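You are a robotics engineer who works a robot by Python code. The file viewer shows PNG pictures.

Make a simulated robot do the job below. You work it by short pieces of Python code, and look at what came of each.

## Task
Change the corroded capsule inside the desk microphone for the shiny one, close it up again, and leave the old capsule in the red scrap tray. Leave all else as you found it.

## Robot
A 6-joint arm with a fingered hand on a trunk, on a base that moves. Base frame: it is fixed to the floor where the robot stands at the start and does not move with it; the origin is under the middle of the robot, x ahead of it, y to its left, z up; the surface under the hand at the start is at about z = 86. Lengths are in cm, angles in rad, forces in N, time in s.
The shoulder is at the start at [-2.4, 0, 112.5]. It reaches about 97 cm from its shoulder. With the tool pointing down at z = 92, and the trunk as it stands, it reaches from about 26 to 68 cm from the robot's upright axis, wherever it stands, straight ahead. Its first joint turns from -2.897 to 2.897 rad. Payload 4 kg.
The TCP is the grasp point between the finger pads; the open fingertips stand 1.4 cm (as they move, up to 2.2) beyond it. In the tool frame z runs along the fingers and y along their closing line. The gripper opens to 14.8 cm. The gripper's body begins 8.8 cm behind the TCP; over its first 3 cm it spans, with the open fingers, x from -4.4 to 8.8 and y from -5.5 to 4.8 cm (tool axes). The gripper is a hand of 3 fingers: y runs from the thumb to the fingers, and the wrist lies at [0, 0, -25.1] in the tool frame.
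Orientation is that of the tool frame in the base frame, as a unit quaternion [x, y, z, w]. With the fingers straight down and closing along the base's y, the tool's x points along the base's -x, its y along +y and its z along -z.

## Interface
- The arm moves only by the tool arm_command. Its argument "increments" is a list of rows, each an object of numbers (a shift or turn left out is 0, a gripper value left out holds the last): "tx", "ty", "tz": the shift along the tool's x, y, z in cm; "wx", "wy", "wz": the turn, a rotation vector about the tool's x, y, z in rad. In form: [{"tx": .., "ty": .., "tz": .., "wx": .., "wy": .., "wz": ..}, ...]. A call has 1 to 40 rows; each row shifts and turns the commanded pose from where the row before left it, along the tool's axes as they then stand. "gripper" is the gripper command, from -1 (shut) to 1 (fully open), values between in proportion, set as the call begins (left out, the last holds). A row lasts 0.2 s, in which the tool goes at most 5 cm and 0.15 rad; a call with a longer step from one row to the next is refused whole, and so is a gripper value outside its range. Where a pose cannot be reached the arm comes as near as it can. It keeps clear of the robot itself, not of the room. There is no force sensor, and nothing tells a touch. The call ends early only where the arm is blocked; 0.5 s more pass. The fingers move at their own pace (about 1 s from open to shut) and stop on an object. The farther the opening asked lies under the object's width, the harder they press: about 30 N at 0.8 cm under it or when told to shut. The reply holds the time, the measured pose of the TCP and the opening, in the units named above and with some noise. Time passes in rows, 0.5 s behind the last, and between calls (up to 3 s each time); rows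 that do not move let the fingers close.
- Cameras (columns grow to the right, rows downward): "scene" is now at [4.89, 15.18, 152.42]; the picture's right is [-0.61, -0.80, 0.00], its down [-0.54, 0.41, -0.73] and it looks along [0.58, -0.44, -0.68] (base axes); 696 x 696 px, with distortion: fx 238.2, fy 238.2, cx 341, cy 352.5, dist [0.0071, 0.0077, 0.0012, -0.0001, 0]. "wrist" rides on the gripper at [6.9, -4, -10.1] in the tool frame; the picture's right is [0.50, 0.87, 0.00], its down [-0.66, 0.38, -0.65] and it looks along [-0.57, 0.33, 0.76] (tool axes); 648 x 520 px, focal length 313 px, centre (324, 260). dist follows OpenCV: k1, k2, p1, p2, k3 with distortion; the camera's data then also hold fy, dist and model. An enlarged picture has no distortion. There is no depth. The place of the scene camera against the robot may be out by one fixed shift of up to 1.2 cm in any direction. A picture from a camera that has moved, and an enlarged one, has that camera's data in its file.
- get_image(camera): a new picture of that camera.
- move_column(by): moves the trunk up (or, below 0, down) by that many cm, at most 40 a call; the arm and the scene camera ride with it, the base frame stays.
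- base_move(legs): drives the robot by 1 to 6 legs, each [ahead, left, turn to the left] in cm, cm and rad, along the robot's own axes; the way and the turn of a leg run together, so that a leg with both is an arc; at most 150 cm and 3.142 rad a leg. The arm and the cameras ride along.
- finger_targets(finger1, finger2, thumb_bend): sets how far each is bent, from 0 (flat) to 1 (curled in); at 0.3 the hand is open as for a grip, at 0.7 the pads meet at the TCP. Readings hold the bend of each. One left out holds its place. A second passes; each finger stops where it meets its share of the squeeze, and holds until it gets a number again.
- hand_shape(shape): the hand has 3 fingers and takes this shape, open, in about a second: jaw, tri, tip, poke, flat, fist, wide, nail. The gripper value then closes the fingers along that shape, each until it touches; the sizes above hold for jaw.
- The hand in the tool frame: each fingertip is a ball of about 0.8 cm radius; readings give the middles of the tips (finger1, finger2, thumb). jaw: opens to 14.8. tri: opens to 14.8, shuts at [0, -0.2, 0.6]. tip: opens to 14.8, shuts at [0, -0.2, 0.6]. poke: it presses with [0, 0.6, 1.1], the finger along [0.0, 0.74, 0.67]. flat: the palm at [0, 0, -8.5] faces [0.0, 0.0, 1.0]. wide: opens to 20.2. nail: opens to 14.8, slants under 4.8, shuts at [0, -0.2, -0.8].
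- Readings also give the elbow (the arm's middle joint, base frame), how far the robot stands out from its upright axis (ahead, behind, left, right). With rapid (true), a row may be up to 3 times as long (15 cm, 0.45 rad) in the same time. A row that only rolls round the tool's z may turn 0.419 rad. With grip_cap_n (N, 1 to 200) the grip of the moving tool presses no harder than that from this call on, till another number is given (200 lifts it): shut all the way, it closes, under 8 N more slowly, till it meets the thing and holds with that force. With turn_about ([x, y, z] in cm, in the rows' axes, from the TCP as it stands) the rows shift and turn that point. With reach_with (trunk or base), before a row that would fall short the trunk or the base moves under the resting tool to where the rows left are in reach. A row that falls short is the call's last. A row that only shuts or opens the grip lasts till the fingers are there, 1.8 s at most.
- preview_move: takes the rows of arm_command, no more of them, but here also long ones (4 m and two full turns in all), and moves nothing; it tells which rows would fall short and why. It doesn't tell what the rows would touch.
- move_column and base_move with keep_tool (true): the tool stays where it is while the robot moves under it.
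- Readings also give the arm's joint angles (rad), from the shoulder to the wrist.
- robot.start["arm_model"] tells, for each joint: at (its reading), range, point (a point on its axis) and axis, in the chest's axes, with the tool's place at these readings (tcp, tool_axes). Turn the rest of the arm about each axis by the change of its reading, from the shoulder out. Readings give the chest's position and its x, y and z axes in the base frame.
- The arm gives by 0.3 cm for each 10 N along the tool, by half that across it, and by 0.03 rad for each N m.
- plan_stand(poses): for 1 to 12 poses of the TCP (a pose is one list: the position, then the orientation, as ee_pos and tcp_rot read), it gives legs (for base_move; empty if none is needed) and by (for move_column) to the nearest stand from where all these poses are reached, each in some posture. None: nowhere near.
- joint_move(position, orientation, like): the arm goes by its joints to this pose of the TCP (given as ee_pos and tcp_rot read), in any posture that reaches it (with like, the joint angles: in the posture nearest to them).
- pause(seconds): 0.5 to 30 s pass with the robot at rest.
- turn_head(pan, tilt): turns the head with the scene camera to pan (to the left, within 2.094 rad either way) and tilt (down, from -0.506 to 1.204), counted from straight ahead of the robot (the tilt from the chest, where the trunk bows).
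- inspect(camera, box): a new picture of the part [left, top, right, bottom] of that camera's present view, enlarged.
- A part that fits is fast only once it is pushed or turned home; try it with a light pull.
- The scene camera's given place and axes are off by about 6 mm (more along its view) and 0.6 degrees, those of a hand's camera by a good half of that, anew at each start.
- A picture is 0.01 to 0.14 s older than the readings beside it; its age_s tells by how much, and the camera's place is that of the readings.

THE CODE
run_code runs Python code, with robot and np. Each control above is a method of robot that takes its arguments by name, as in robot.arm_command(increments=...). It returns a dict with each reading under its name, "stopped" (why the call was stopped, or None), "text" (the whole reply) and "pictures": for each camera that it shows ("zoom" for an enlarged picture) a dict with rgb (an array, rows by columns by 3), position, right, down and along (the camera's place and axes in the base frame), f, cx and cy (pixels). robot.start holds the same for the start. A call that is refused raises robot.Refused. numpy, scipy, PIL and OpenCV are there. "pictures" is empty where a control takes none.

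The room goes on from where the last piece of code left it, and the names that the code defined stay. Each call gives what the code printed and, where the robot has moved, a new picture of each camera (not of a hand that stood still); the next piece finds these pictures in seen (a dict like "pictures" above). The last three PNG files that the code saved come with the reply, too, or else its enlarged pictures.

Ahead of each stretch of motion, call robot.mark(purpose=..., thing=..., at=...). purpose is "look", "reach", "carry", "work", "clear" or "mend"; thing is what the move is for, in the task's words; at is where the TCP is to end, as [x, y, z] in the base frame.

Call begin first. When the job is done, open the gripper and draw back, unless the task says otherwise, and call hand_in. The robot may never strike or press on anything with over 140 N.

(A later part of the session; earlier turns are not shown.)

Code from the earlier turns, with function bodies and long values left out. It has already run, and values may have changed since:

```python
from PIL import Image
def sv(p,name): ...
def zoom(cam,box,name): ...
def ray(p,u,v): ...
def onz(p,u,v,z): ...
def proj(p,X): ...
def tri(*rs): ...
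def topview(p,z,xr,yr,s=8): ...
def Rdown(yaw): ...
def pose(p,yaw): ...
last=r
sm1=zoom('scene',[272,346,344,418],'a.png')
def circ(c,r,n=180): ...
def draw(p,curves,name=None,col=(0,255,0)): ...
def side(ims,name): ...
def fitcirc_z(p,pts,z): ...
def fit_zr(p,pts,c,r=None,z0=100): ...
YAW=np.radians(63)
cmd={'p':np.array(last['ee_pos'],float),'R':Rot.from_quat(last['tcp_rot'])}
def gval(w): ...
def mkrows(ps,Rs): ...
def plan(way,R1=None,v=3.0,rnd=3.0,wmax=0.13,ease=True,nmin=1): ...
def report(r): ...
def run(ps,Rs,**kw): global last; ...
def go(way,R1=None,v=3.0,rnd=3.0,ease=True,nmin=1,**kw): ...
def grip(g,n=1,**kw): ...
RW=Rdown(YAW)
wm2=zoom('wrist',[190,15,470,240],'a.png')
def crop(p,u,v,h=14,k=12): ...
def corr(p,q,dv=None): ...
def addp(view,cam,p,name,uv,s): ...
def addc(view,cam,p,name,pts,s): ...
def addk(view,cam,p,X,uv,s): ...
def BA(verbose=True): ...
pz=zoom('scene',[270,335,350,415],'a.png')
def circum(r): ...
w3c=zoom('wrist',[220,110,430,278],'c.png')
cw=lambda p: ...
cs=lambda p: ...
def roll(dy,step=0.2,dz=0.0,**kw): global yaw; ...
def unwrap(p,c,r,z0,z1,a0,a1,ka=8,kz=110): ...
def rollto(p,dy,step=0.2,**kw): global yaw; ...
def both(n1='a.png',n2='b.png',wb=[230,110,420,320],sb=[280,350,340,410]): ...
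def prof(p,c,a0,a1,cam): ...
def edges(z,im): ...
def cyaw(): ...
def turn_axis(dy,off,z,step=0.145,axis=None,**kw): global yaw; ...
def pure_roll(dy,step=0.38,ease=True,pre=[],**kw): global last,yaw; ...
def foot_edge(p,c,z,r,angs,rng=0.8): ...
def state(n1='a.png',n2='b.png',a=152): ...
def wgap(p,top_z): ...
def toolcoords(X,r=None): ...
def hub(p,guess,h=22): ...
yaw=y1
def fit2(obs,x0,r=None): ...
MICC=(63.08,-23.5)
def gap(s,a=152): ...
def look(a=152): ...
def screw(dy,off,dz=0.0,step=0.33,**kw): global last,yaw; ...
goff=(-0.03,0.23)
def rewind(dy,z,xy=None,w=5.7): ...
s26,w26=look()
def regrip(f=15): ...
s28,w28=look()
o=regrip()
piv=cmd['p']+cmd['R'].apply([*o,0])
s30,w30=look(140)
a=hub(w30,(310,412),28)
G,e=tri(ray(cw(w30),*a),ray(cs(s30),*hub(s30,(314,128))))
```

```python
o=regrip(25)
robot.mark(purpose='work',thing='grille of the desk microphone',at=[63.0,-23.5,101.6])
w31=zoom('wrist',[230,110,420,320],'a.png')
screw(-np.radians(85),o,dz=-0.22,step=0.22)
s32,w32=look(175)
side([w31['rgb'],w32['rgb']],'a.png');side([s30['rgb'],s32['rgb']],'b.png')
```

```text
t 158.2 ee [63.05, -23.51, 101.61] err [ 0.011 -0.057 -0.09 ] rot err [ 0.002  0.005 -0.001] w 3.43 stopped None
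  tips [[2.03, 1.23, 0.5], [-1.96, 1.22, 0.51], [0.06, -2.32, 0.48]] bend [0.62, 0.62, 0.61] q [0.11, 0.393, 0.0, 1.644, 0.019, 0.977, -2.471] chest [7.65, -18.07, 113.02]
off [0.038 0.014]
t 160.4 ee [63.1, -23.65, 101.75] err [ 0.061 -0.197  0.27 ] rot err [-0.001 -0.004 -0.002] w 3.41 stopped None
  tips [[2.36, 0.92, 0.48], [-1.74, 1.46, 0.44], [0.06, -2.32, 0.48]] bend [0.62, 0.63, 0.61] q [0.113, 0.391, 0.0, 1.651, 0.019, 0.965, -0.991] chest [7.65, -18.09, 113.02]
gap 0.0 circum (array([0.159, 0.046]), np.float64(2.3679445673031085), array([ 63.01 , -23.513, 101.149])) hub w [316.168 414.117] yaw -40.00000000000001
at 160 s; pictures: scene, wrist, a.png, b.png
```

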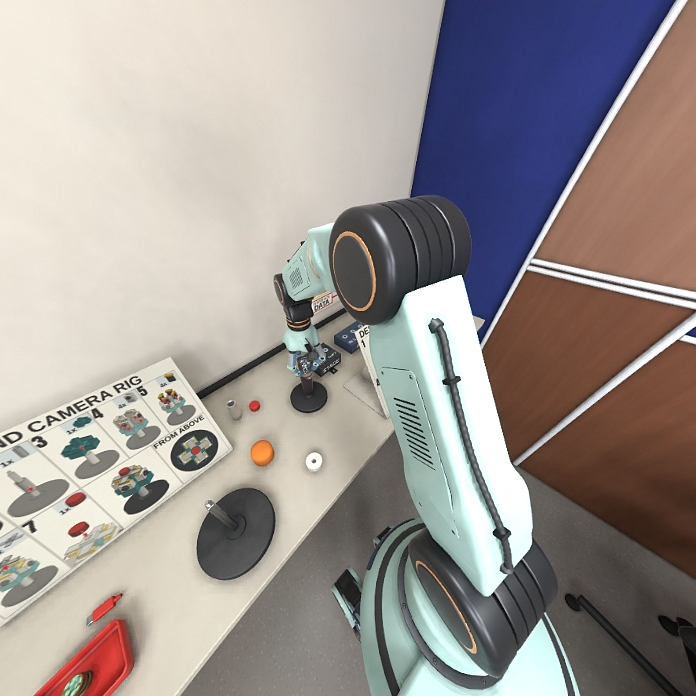

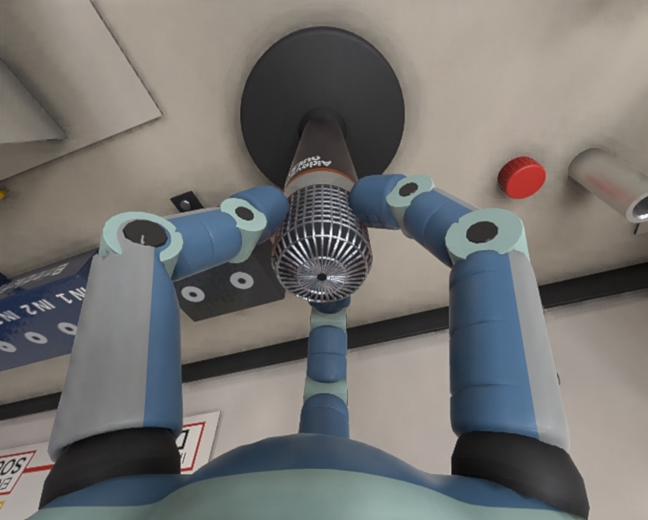

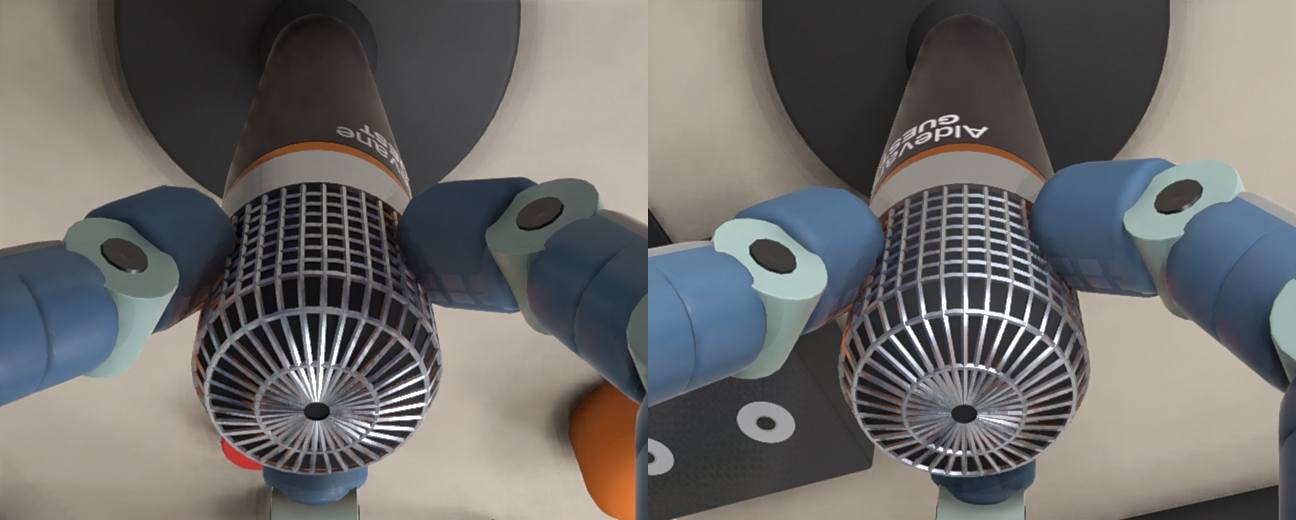

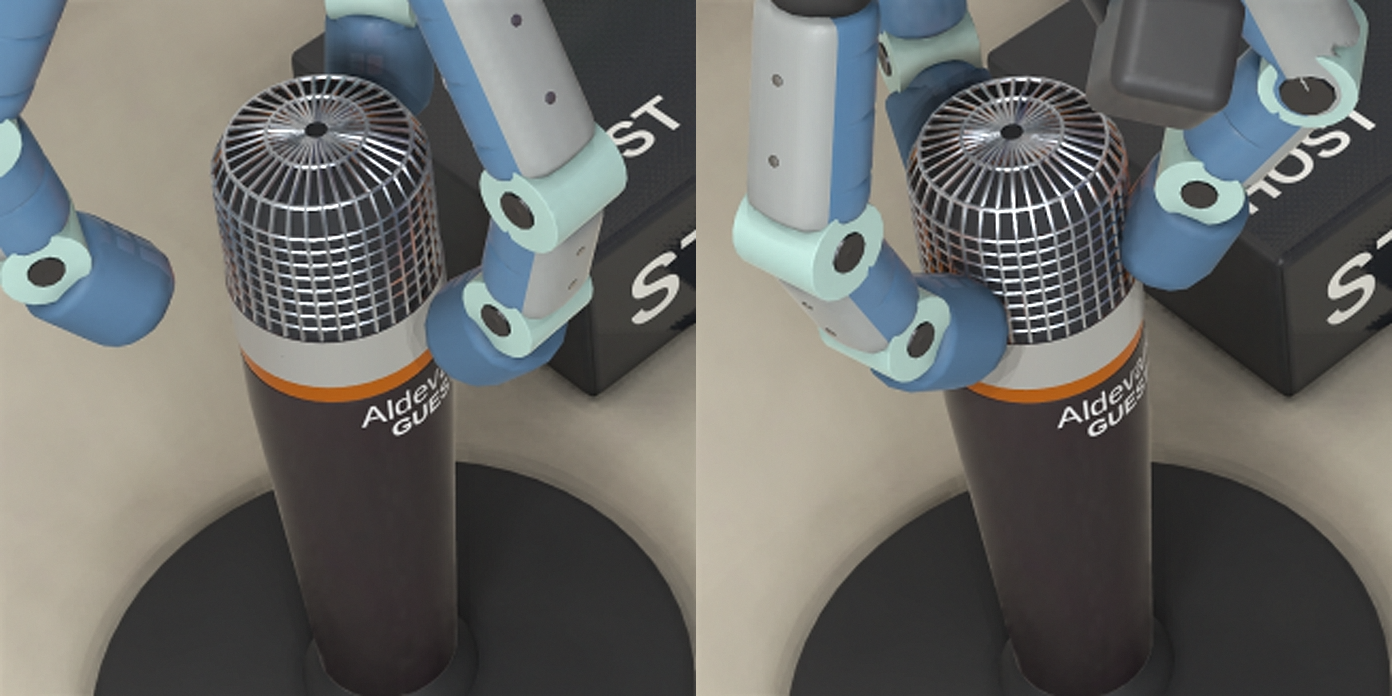

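```python
screw(-np.radians(15),(0,0),step=0.13)
s33,w33=look(165)
ims=[unwrap(cs(p),MICC,2.0,98.0,102.6,110,230,8,70) for p in (s30,s32,s33)]
Image.fromarray(np.vstack(ims)).save('b.png')
side([w32['rgb'],w33['rgb']],'a.png')
```

```text
t 161.6 ee [63.11, -23.64, 101.74] err [ 0.071 -0.187  0.26 ] rot err [0.001 0.002 0.011] w 3.45 stopped None
  tips [[2.21, 0.8, 0.56], [-1.87, 1.31, 0.48], [0.06, -2.32, 0.48]] bend [0.62, 0.62, 0.61] q [0.112, 0.394, 0.0, 1.646, 0.017, 0.97, -0.738] chest [7.58, -18.09, 113.02]
gap -0.005 circum (array([ 0.038, -0.004]), np.float64(2.316295598760947), array([ 63.084, -23.611, 101.14 ])) hub w [317.479 415.078] yaw -55.0
at 162 s; pictures: scene, wrist, b.png, a.png
```

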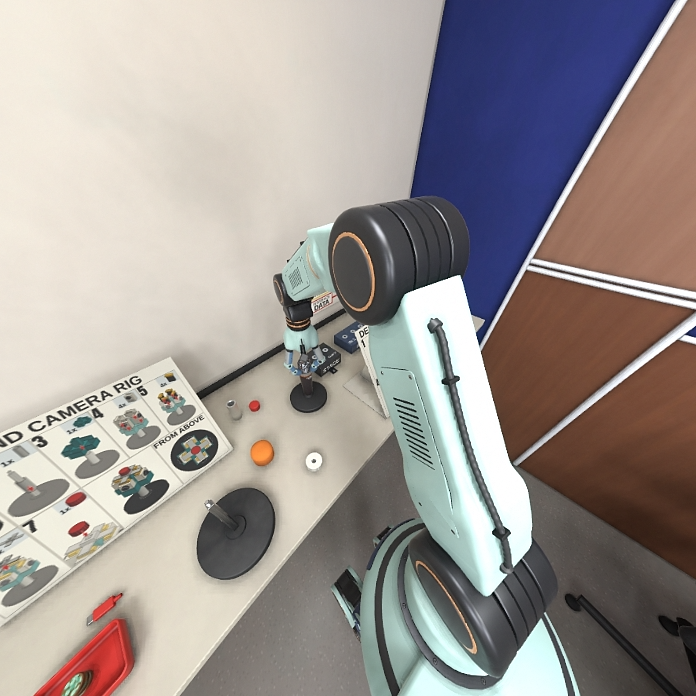

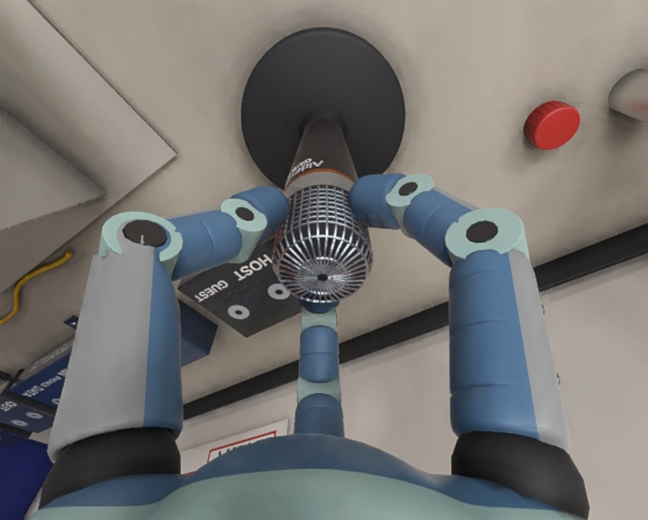

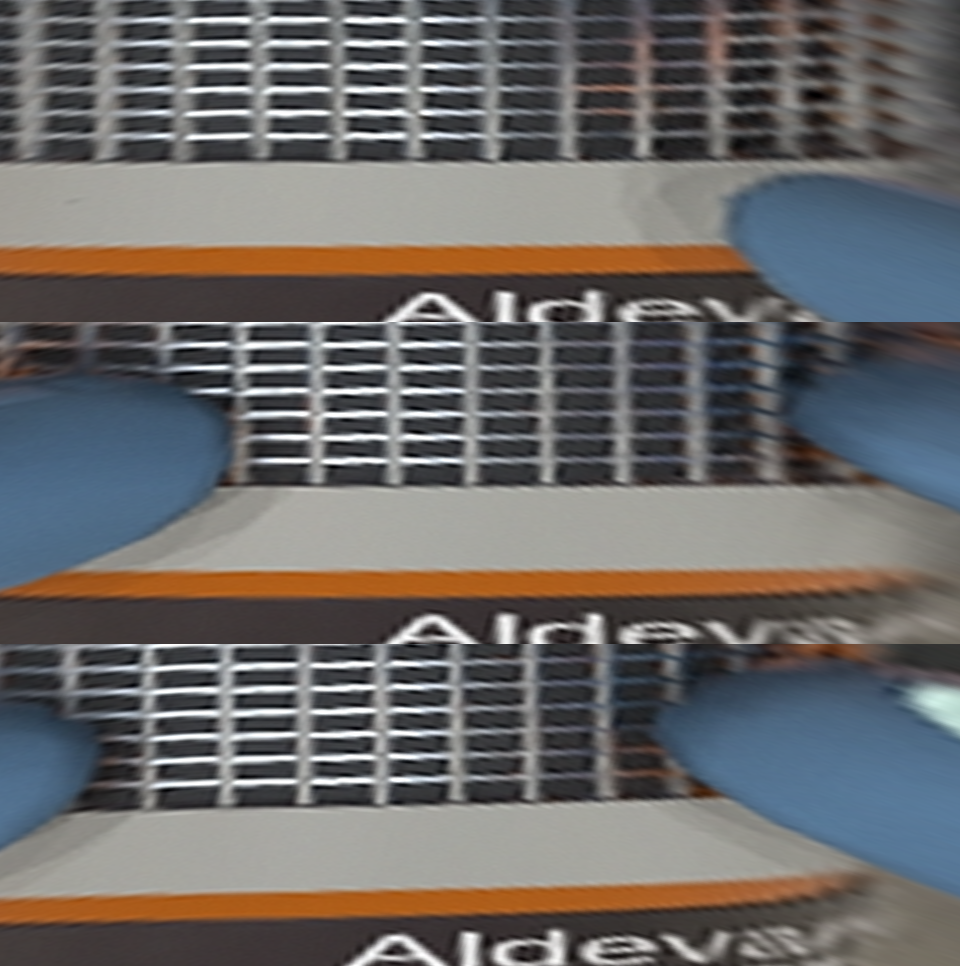

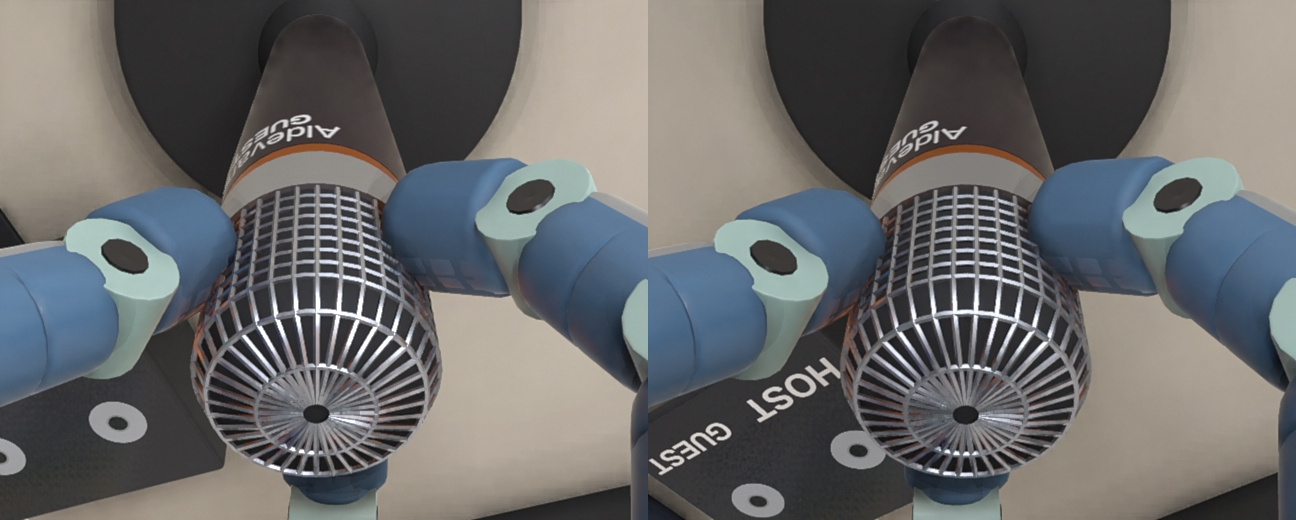

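```python
side([s32['rgb'],s33['rgb']],'a.png')
ims=[]
for w,s in ((w31,None),(w32,s32),(w33,s33)):
    G=onz(cw(w),*hub(w,(316,413),28),103.62);az=np.degrees(np.arctan2(*(cw(w)['position'][:2]-G[:2])[::-1]))%360
    print(G,az)
    if s is not None: ims.append(unwrap(cw(w),G[:2],1.97,97.4,101.8,120,210,10,80))
Image.fromarray(np.vstack(ims)).save('b.png')
s2=robot.inspect(camera='scene',box=[270,340,350,420])['pictures']['zoom']
pts=foot_edge(cs(s2),(63.05,-23.45),87.3,6.15,list(range(10,70,8))+list(range(250,310,8)));print('foot s',fitcirc_z(cs(s2),pts,87.3))
```

```text
[ 62.972 -23.593 103.62 ] 254.90668995521145
[ 62.871 -23.438 103.62 ] 169.56686861881917
[ 63.148 -23.521 103.62 ] 155.26054625595785
foot s (array([ 63.182, -23.443,   6.163]), np.float64(0.021176718289559027))
at 162 s; pictures: a.png, b.png
```

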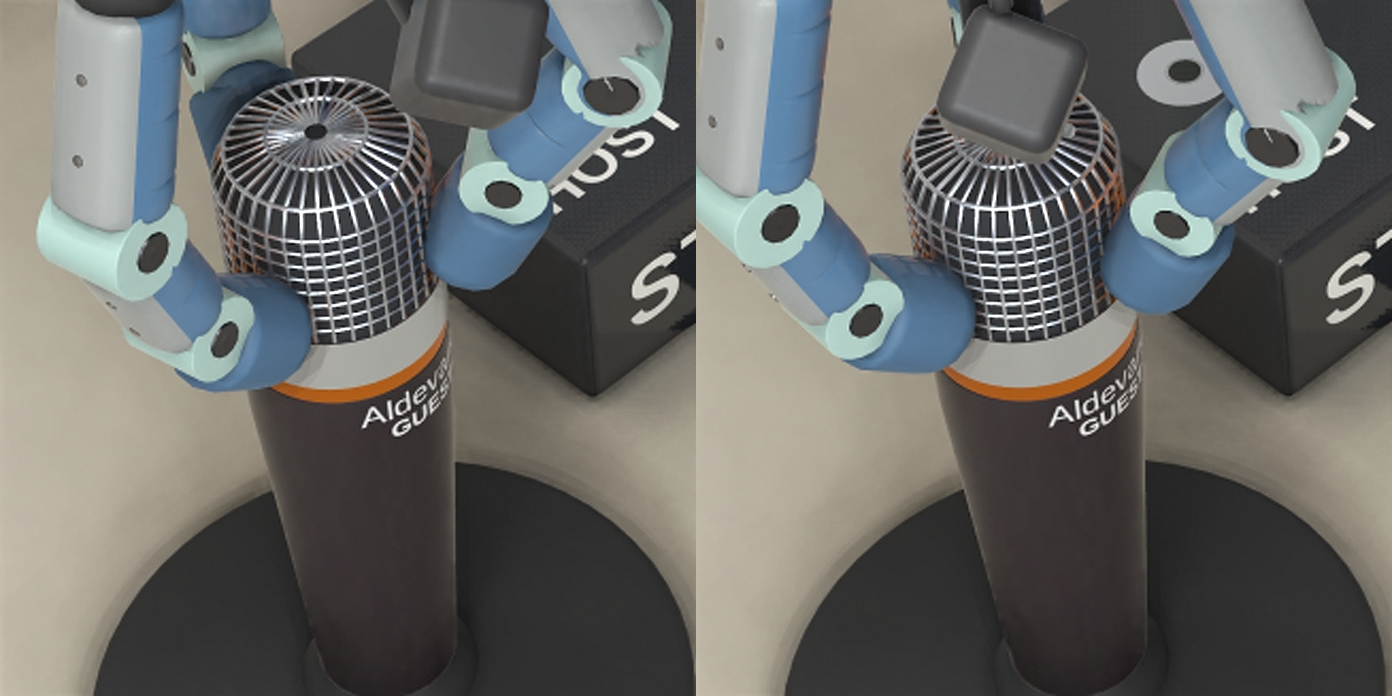

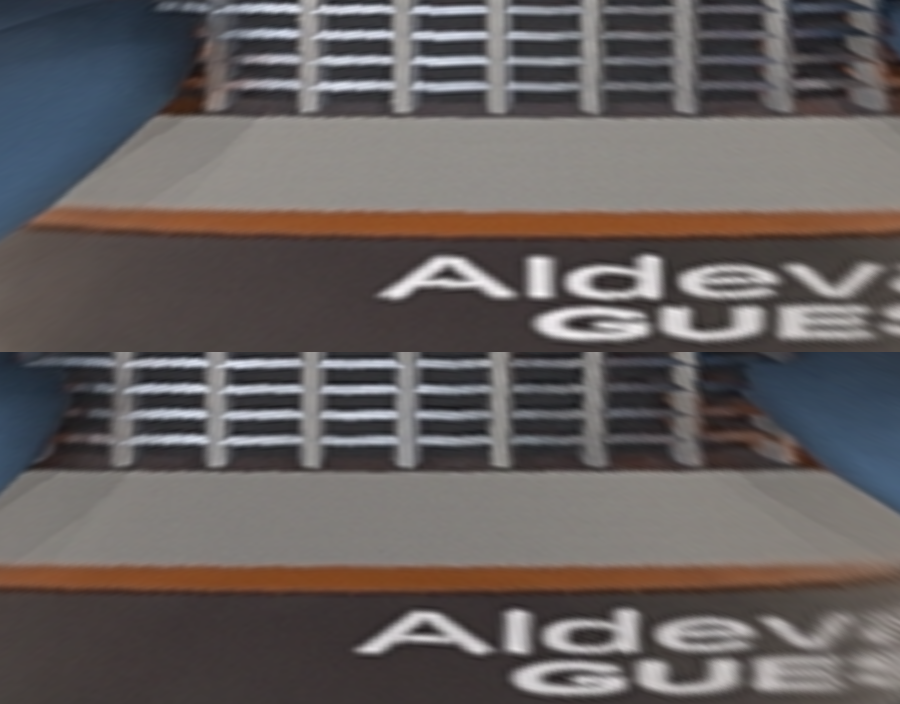

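```python
screw(-np.radians(11),(0,0),dz=-0.08,step=0.1)
s34,w34=look(160)
ims=[]
for w in (w32,w33,w34):
    G=onz(cw(w),*hub(w,(316,413),28),103.62);print(G)
    ims.append(unwrap(cw(w),G[:2],1.97,97.4,101.8,115,205,10,70))
Image.fromarray(np.vstack(ims)).save('a.png')
side([s33['rgb'],s34['rgb']],'b.png')
```

```text
t 163.0 ee [63.01, -23.4, 101.52] err [-0.029  0.053  0.12 ] rot err [ 0.003 -0.007  0.011] w 3.46 stopped None
  tips [[2.13, 0.94, 0.49], [-2.1, 1.38, 0.62], [-0.03, -2.05, 0.35]] bend [0.62, 0.61, 0.61] q [0.112, 0.387, 0.0, 1.658, 0.021, 0.958, -0.55] chest [7.6, -18.02, 113.02]
gap -0.01 circum (array([-0.079,  0.26 ]), np.float64(2.3108103171469434), array([ 63.283, -23.361, 100.922])) hub w [321.522 428.215] yaw -66.0
[ 62.871 -23.438 103.62 ]
[ 63.148 -23.521 103.62 ]
[ 63.082 -23.372 103.62 ]
at 163 s; pictures: scene, wrist, a.png, b.png
```

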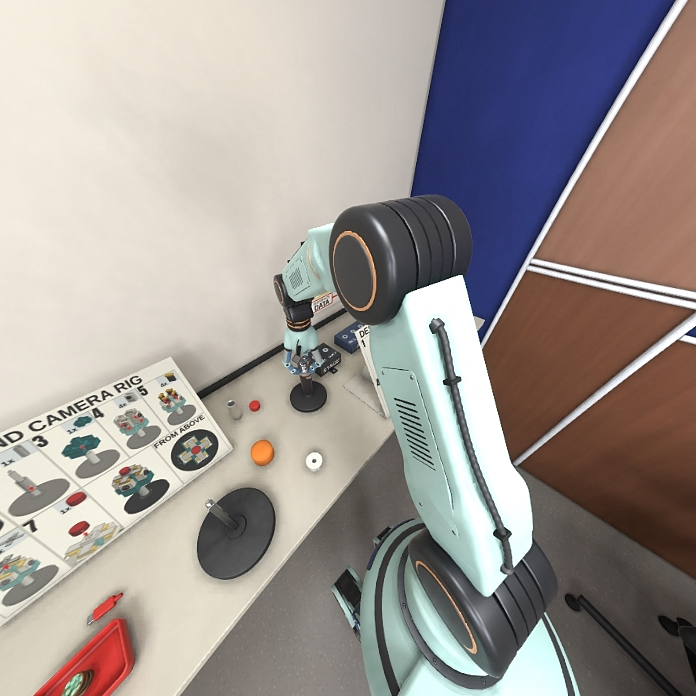

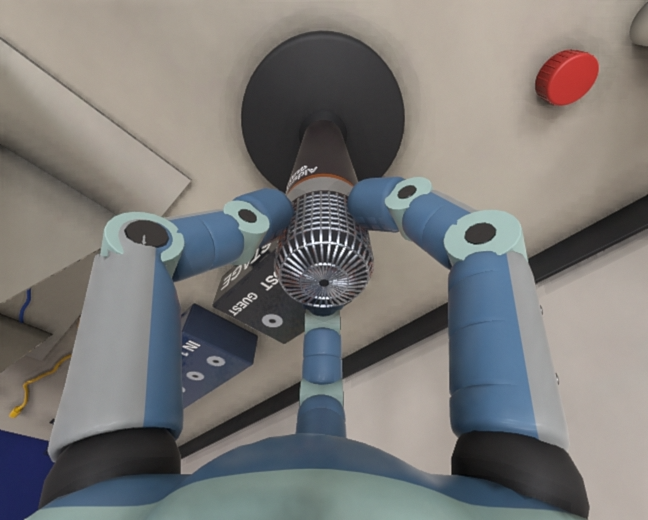

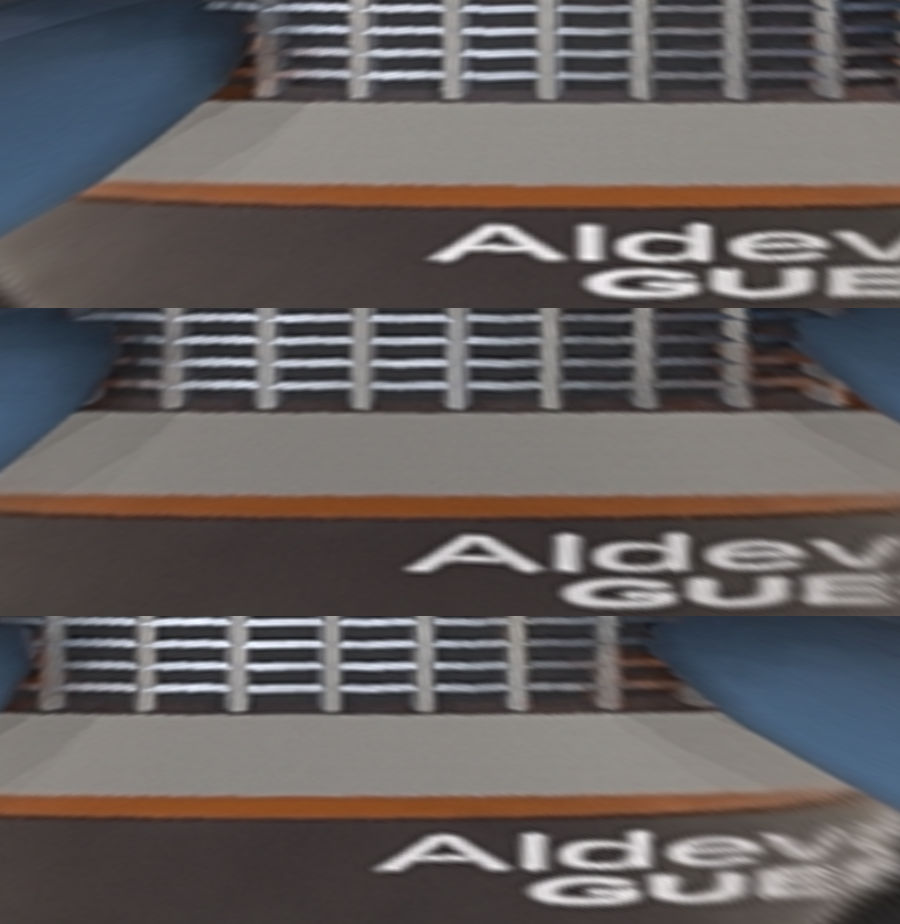

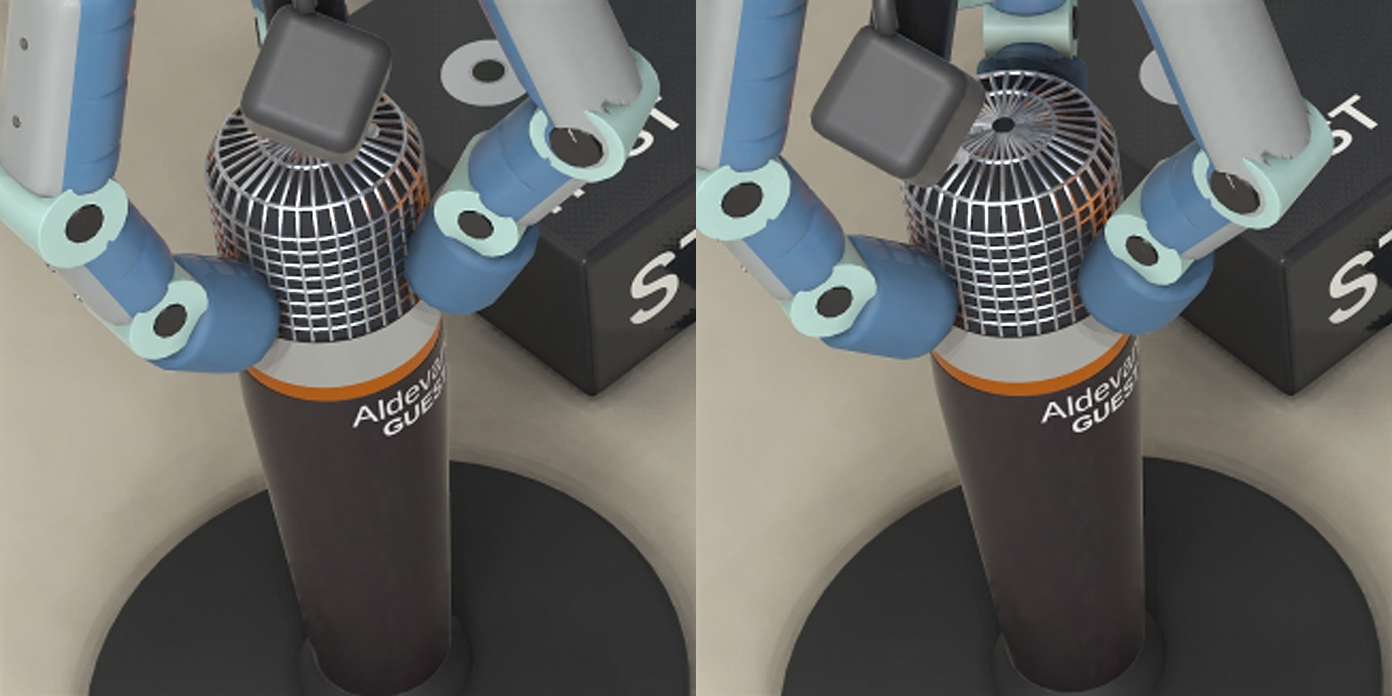

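```python
robot.mark(purpose='clear',thing='grille of the desk microphone',at=[63.1,-23.4,107])
run([cmd['p']+np.array([0,0,0.15])]*2,[cmd['R']]*2,gripper=gval(8.0))
robot.mark(purpose='reach',thing='foam cover of the desk microphone',at=[53.45,-3.0,88.2])
p1,R1=plan([(cmd['p'][0],cmd['p'][1],105.5)],v=1.6,ease=False)
sv0=cmd['p'].copy();cmd['p']=p1[-1]
p2,R2=plan([(sv0[0],sv0[1],109),(57,-11,108.5),(53.45,-3.0,101),(53.45,-3.0,93.3)],RW,v=3.0,rnd=4,wmax=0.145)
cmd['p']=sv0;print(len(p2))
run(p1+p2,R1+R2,gripper=gval(8.0));yaw=YAW
w35=zoom('wrist',[210,100,440,330],'a.png')
```

```text
t 164.5 ee [63.01, -23.52, 101.52] err [-0.029 -0.067 -0.03 ] rot err [ 0.002 -0.001 -0.003] w 7.97 stopped None
  tips [[4.15, 2.42, 0.57], [-4.15, 2.4, 0.51], [-0.04, -4.78, 0.36]] bend [0.48, 0.48, 0.48] q [0.113, 0.389, 0.0, 1.655, 0.021, 0.962, -0.536] chest [7.63, -18.07, 113.02]
19
t 169.3 ee [53.72, -2.94, 93.35] err [0.27 0.06 0.05] rot err [ 0.002  0.001 -0.001] w 7.98 stopped None
  tips [[4.15, 2.42, 0.57], [-4.15, 2.4, 0.51], [-0.04, -4.78, 0.36]] bend [0.48, 0.48, 0.48] q [-0.342, 0.38, 0.0, 1.979, -0.07, 0.66, -2.271] chest [7.62, -18.08, 113.02]
at 169 s; pictures: scene, wrist, a.png
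```

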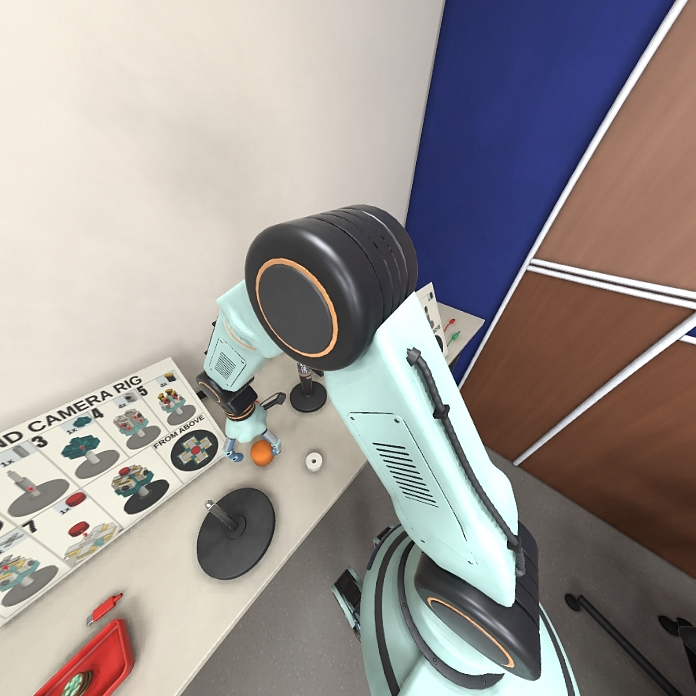

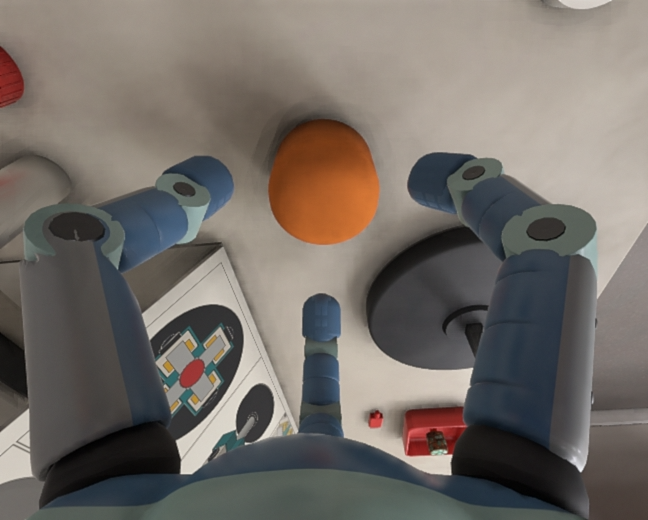

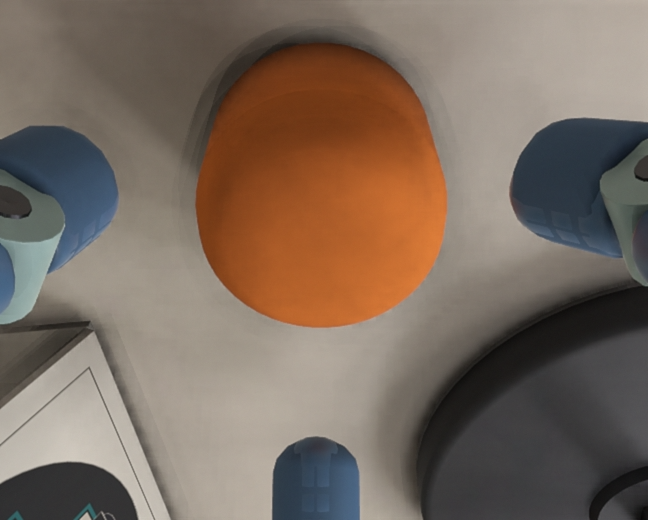

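```python
f,e=fitcirc_z(cw(w35),[(218,112),(240,78),(275,53),(320,42),(365,52),(400,76),(424,110)],86.1);print(f,e)
d=f[:2]-np.array(last['ee_pos'][:2]);print(d)
d=np.clip(d,-0.3,0.3)
tgt=np.array([cmd['p'][0]+d[0],cmd['p'][1]+d[1],88.2])
go([tgt+np.array([0,0,3.2]),tgt],v=1.7,rnd=1,gripper=gval(7.6))
grip(-1,grip_cap_n=18)
print(circum(last))
w36=zoom('wrist',[220,110,430,278],'a.png')
side([w3c['rgb'],w36['rgb']],'a.png')
```

```text
[53.56  -2.947  2.817] 0.02356716214390797
[-0.16  -0.007]
t 171.1 ee [53.44, -3.07, 88.13] err [ 0.15  -0.063 -0.07 ] rot err [-0.003  0.001 -0.003] w 7.57 stopped None
  tips [[3.86, 2.32, 0.59], [-3.98, 2.38, 0.69], [-0.08, -4.6, 0.6]] bend [0.5, 0.5, 0.5] q [-0.337, 0.483, 0.0, 1.998, -0.084, 0.536, -2.257] chest [7.62, -18.07, 113.02]
t 172.7 ee [53.44, -3.06, 88.13] err [ 0.15  -0.053 -0.07 ] rot err [-0.003  0.001 -0.003] w 5.16 stopped None
  tips [[2.93, 1.74, 0.45], [-2.94, 1.69, 0.5], [-0.01, -3.26, 0.47]] bend [0.56, 0.57, 0.56] q [-0.337, 0.483, 0.0, 1.998, -0.084, 0.536, -2.257] chest [7.62, -18.07, 113.02]
(array([0.009, 0.093]), np.float64(3.35335045043352), array([53.353, -3.027, 87.53 ]))
at 173 s; pictures: scene, wrist, a.png
```

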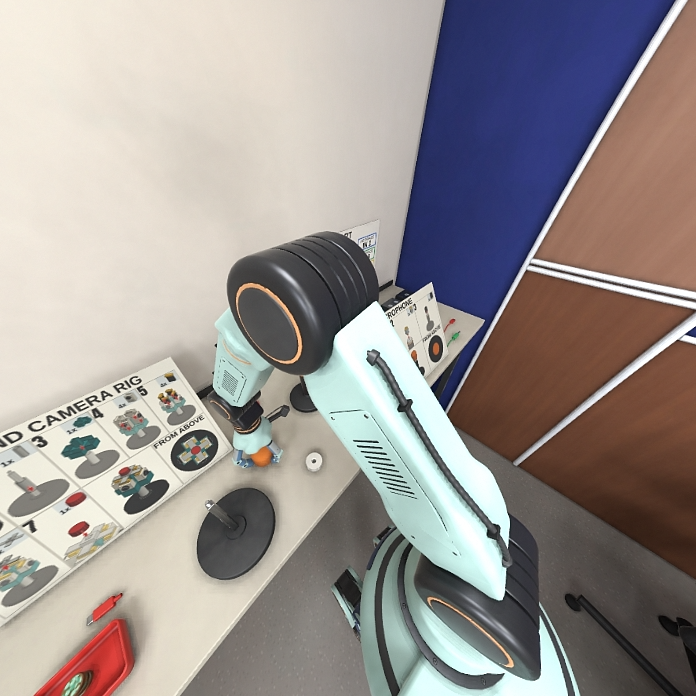

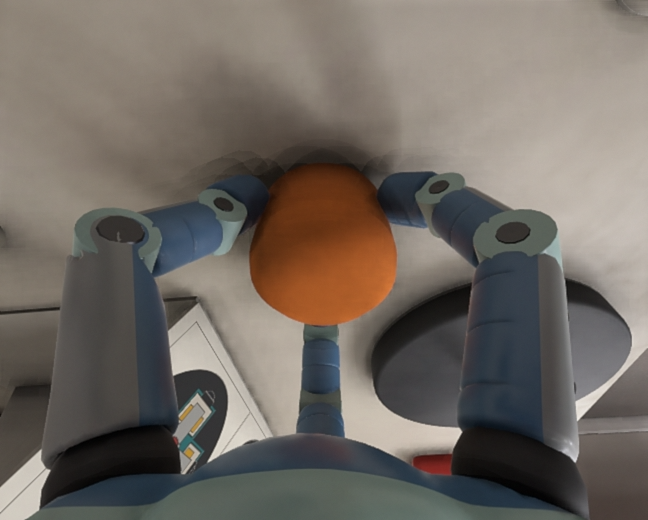

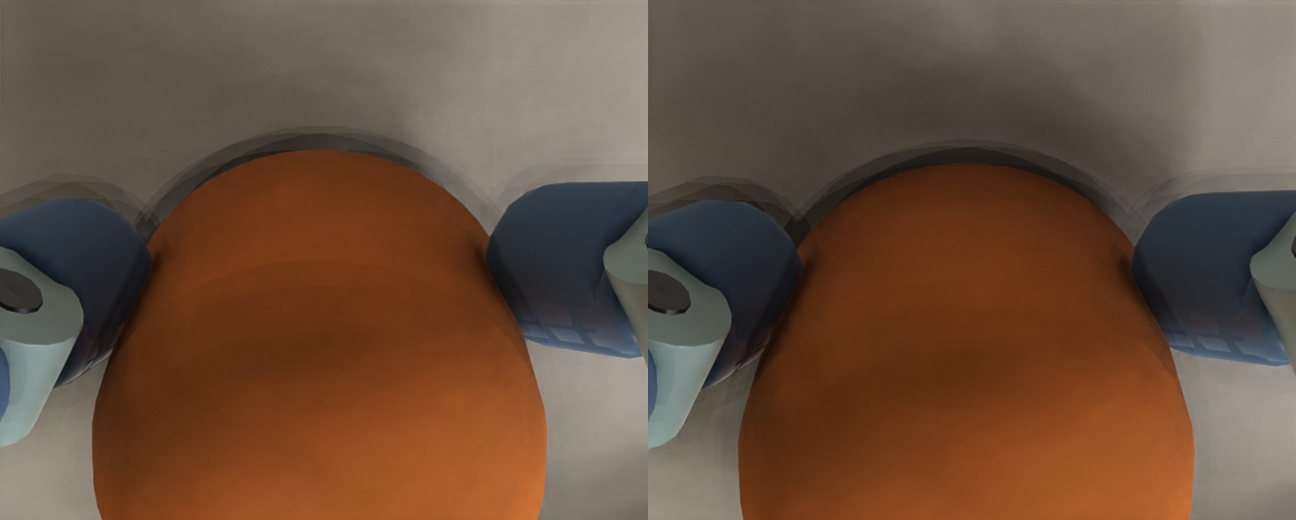

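```python
robot.mark(purpose='carry',thing='foam cover of the desk microphone',at=[63.2,-23.45,102.5])
go([(cmd['p'][0],cmd['p'][1],99),(58.5,-14,109),(63.1,-23.45,109.5),(63.1,-23.45,106.7)],v=3.0,rnd=3.5)
w37=zoom('wrist',[220,90,430,330],'a.png');s37=zoom('scene',[283,342,329,388],'b.png')
```

```text
t 176.2 ee [63.21, -23.48, 106.73] err [ 0.11 -0.03  0.03] rot err [-0.003  0.001 -0.003] w 5.16 stopped None
  tips [[2.99, 1.7, 0.45], [-2.76, 1.66, 0.52], [0.01, -3.14, 0.63]] bend [0.56, 0.57, 0.56] q [0.112, 0.337, 0.0, 1.576, 0.017, 1.1, -2.784] chest [7.63, -18.07, 113.02]
at 176 s; pictures: scene, wrist, a.png, b.png
```

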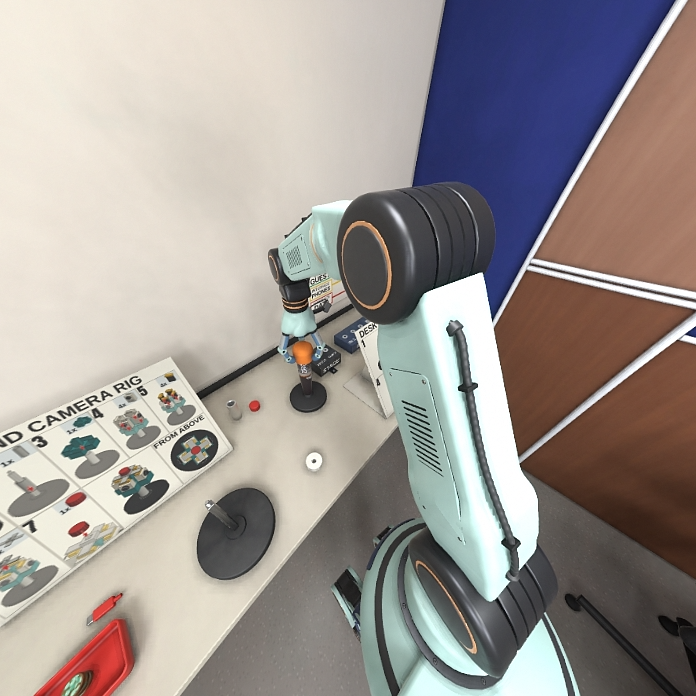

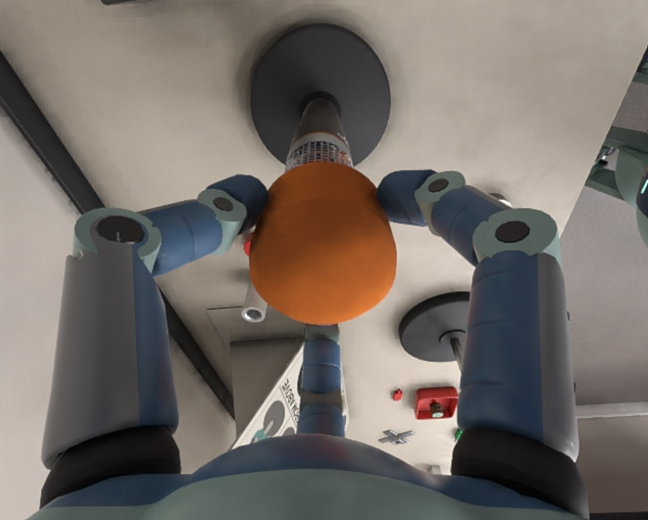

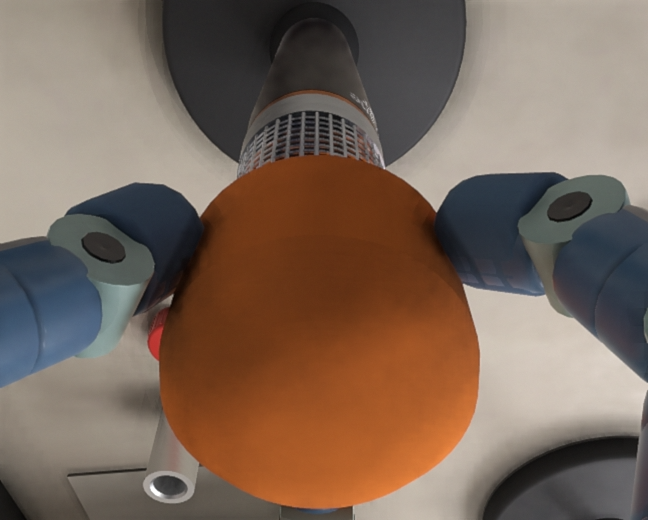

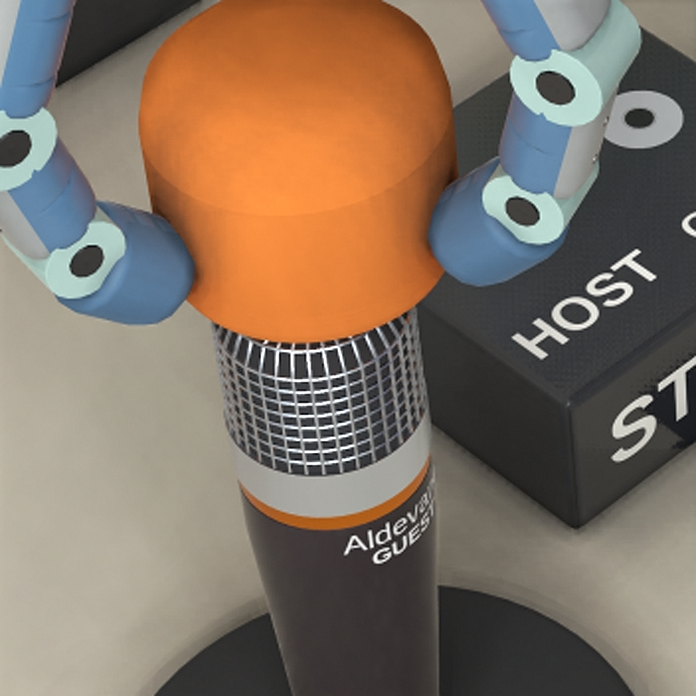

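```python
fr=fit2([(cw(w37),[(203,214),(232,183),(270,163),(320,154),(370,163),(405,181),(434,208)]),(cs(s37),[(190,301),(220,325),(260,340),(305,344),(350,338),(390,322),(420,298),(441,273)])],[63.2,-23.5,104.7,2.8]);print('foam rim',fr)
bt=fit2([(cw(w37),[(242,150),(258,128),(285,114),(312,110),(340,114),(366,129),(381,150)]),(cs(s37),[(230,441),(255,462),(290,473),(320,475),(360,469),(395,453),(420,429)])],[63.2,-23.5,100.2,2]);print('band top',bt)
print(bt[0]-fr[0])
cur=[circ(fr[0][:3],fr[0][3]),circ(bt[0][:3],bt[0][3]),circ((*fr[0][:2],bt[0][2]),bt[0][3])]
side([draw(cw(w37),cur),draw(cs(s37),cur)],'a.png')
# reference: the foam as first found
fr0=fit2([(cs(sm1),[(232,250),(260,278),(320,291),(370,278),(400,253),(414,220)]),(cw(wm2),[(224,305),(245,268),(280,244),(325,235),(370,244),(405,270),(424,305)])],[62.6,-23.3,100.5,2.8]);print('as found',fr0)
```

```text
foam rim (array([ 62.971, -23.495, 104.922,   2.737]), np.float64(0.12088820145365409))
band top (array([ 63.129, -23.355, 100.515,   2.094]), np.float64(0.04440092489652869))
[ 0.158  0.139 -4.407 -0.643]
as found (array([ 62.63 , -23.253, 100.663,   2.848]), np.float64(0.025885743338639244))
at 176 s; pictures: a.png
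```

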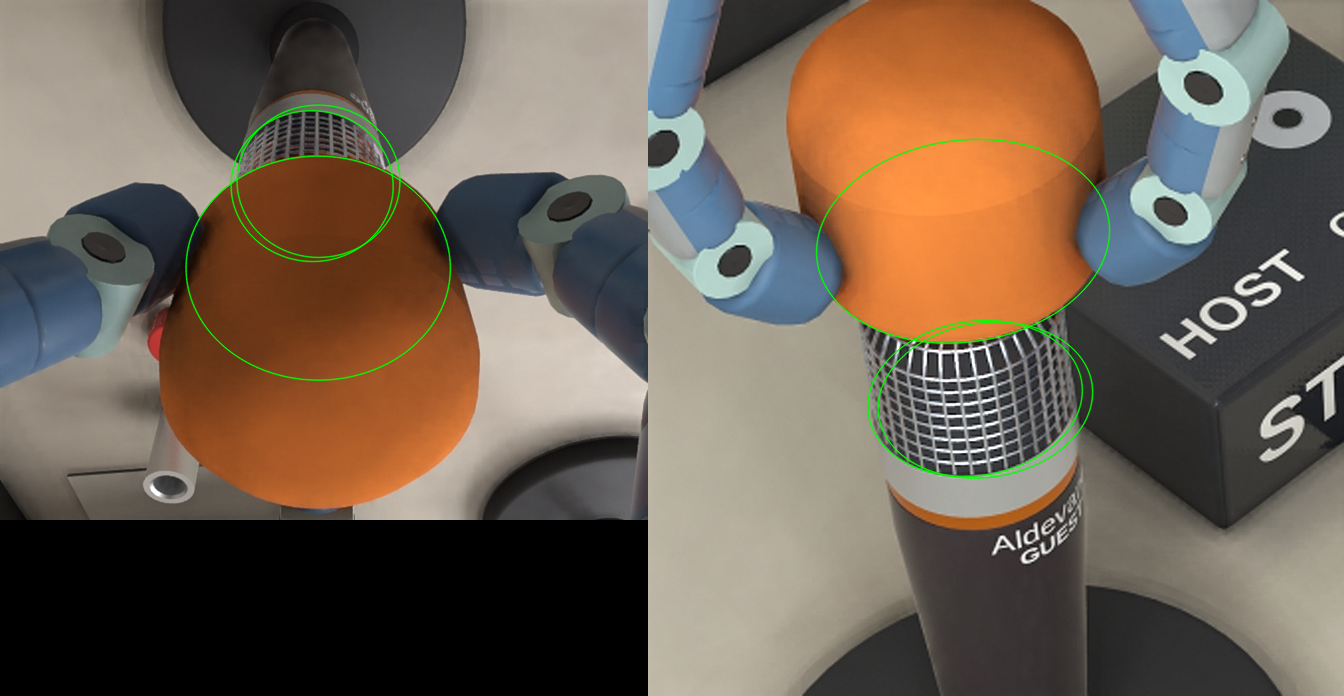

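```python
obsF=[(cw(w37),[(203,214),(232,183),(270,163),(320,154),(370,163),(405,181),(434,208)]),(cs(s37),[(190,301),(220,325),(260,340),(305,344),(350,338),(390,322),(420,298),(441,273)])]
obsB=[(cw(w37),[(242,150),(258,128),(285,114),(312,110),(340,114),(366,129),(381,150)]),(cs(s37),[(230,441),(255,462),(290,473),(320,475),(360,469),(395,453),(420,429)])]
print(fit2(obsF,[63.2,-23.5,104.7],2.82),fit2(obsB,[63.2,-23.5,100.2],1.97))
# silhouette planes of vertical cylinders: bisect left and right edges
def axis_from_sil(views):
    A=[];b=[]
    for p,l,r in views:
        o,d1=ray(p,*l);_,d2=ray(p,*r);d=d1[:2]/np.linalg.norm(d1[:2])+d2[:2]/np.linalg.norm(d2[:2]);n=np.array([-d[1],d[0]]);n/=np.linalg.norm(n);A.append(n);b.append(n@o[:2])
    return np.linalg.solve(A,b)
def sil(p,v,u0,u1,ch):
    im=p['rgb'].astype(float)[v-1:v+2].mean(0);s=ch(im)[u0:u1];g=np.abs(np.gradient(s));return (u0+np.argmax(g)+.5,v+.5)
og=lambda im:im[:,0]-im[:,2];gr=lambda im:im.mean(1)
F=[(cw(w37),sil(w37,300,155,185,og),sil(w37,300,455,485,og)),(cs(s37),sil(s37,160,130,160,og),sil(s37,160,440,470,og))]
M=[(cw(w37),sil(w37,135,230,262,gr),sil(w37,135,365,395,gr)),(cs(s37),sil(s37,560,235,275,gr),sil(s37,560,425,455,gr))]
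print([x[1:] for x in F+M]);print(axis_from_sil(F),axis_from_sil(M))
```

```text
(array([ 62.949, -23.464, 105.063]), np.float64(0.13355531396540288)) (array([ 63.164, -23.403, 100.283]), np.float64(0.1269947458651497))
[((np.float64(181.5), 300.5), (np.float64(466.5), 300.5)), ((np.float64(143.5), 160.5), (np.float64(457.5), 160.5)), ((np.float64(259.5), 135.5), (np.float64(378.5), 135.5)), ((np.float64(255.5), 560.5), (np.float64(434.5), 560.5))]
[ 62.849 -23.396] [ 62.93  -23.169]
at 176 s; pictures: none, as the robot has not moved
```

```python
F=[(cw(w37),(160,365),(480,365)),(cs(s37),(143.5,160.5),(457.5,160.5))]
M=[(cw(w37),(245.5,135.5),(378.5,135.5)),(cs(s37),(254,560.5),(436,560.5))]
a,b=axis_from_sil(F),axis_from_sil(M);print(a,b,b-a)
side([crop(w37,245.5,135.5),crop(w37,378.5,135.5),crop(s37,254,560),crop(s37,436,560)],'a.png')
```

```text
[ 62.925 -23.432] [ 63.135 -23.264] [0.21  0.168]
at 176 s; pictures: a.png
```

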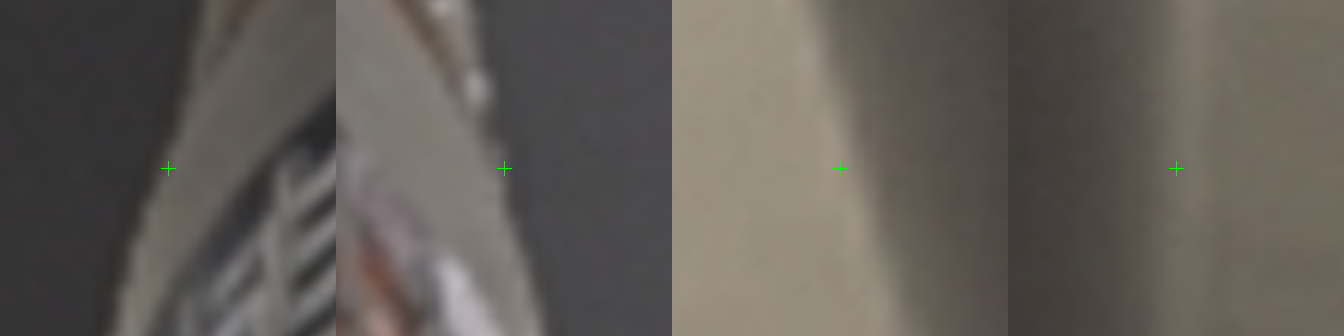

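```python
T=cmd['p'][:2]+np.array([0.19,0.12])
go([(*T,105.9),(*T,103.1)],v=0.5,rnd=0.3,ease=False)
w38=zoom('wrist',[220,90,430,330],'a.png');s38=zoom('scene',[270,335,350,415],'b.png')
side([pz['rgb'],s38['rgb']],'b.png')
```

```text
t 178.1 ee [63.31, -23.34, 103.25] err [ 0.02 -0.01  0.15] rot err [-0.003  0.001 -0.003] w 5.16 stopped None
  tips [[2.99, 1.7, 0.45], [-2.83, 1.6, 0.49], [0.01, -3.14, 0.63]] bend [0.56, 0.57, 0.56] q [0.106, 0.377, 0.0, 1.62, 0.016, 1.016, -2.777] chest [7.63, -18.09, 113.02]
at 178 s; pictures: scene, wrist, a.png, b.png
```

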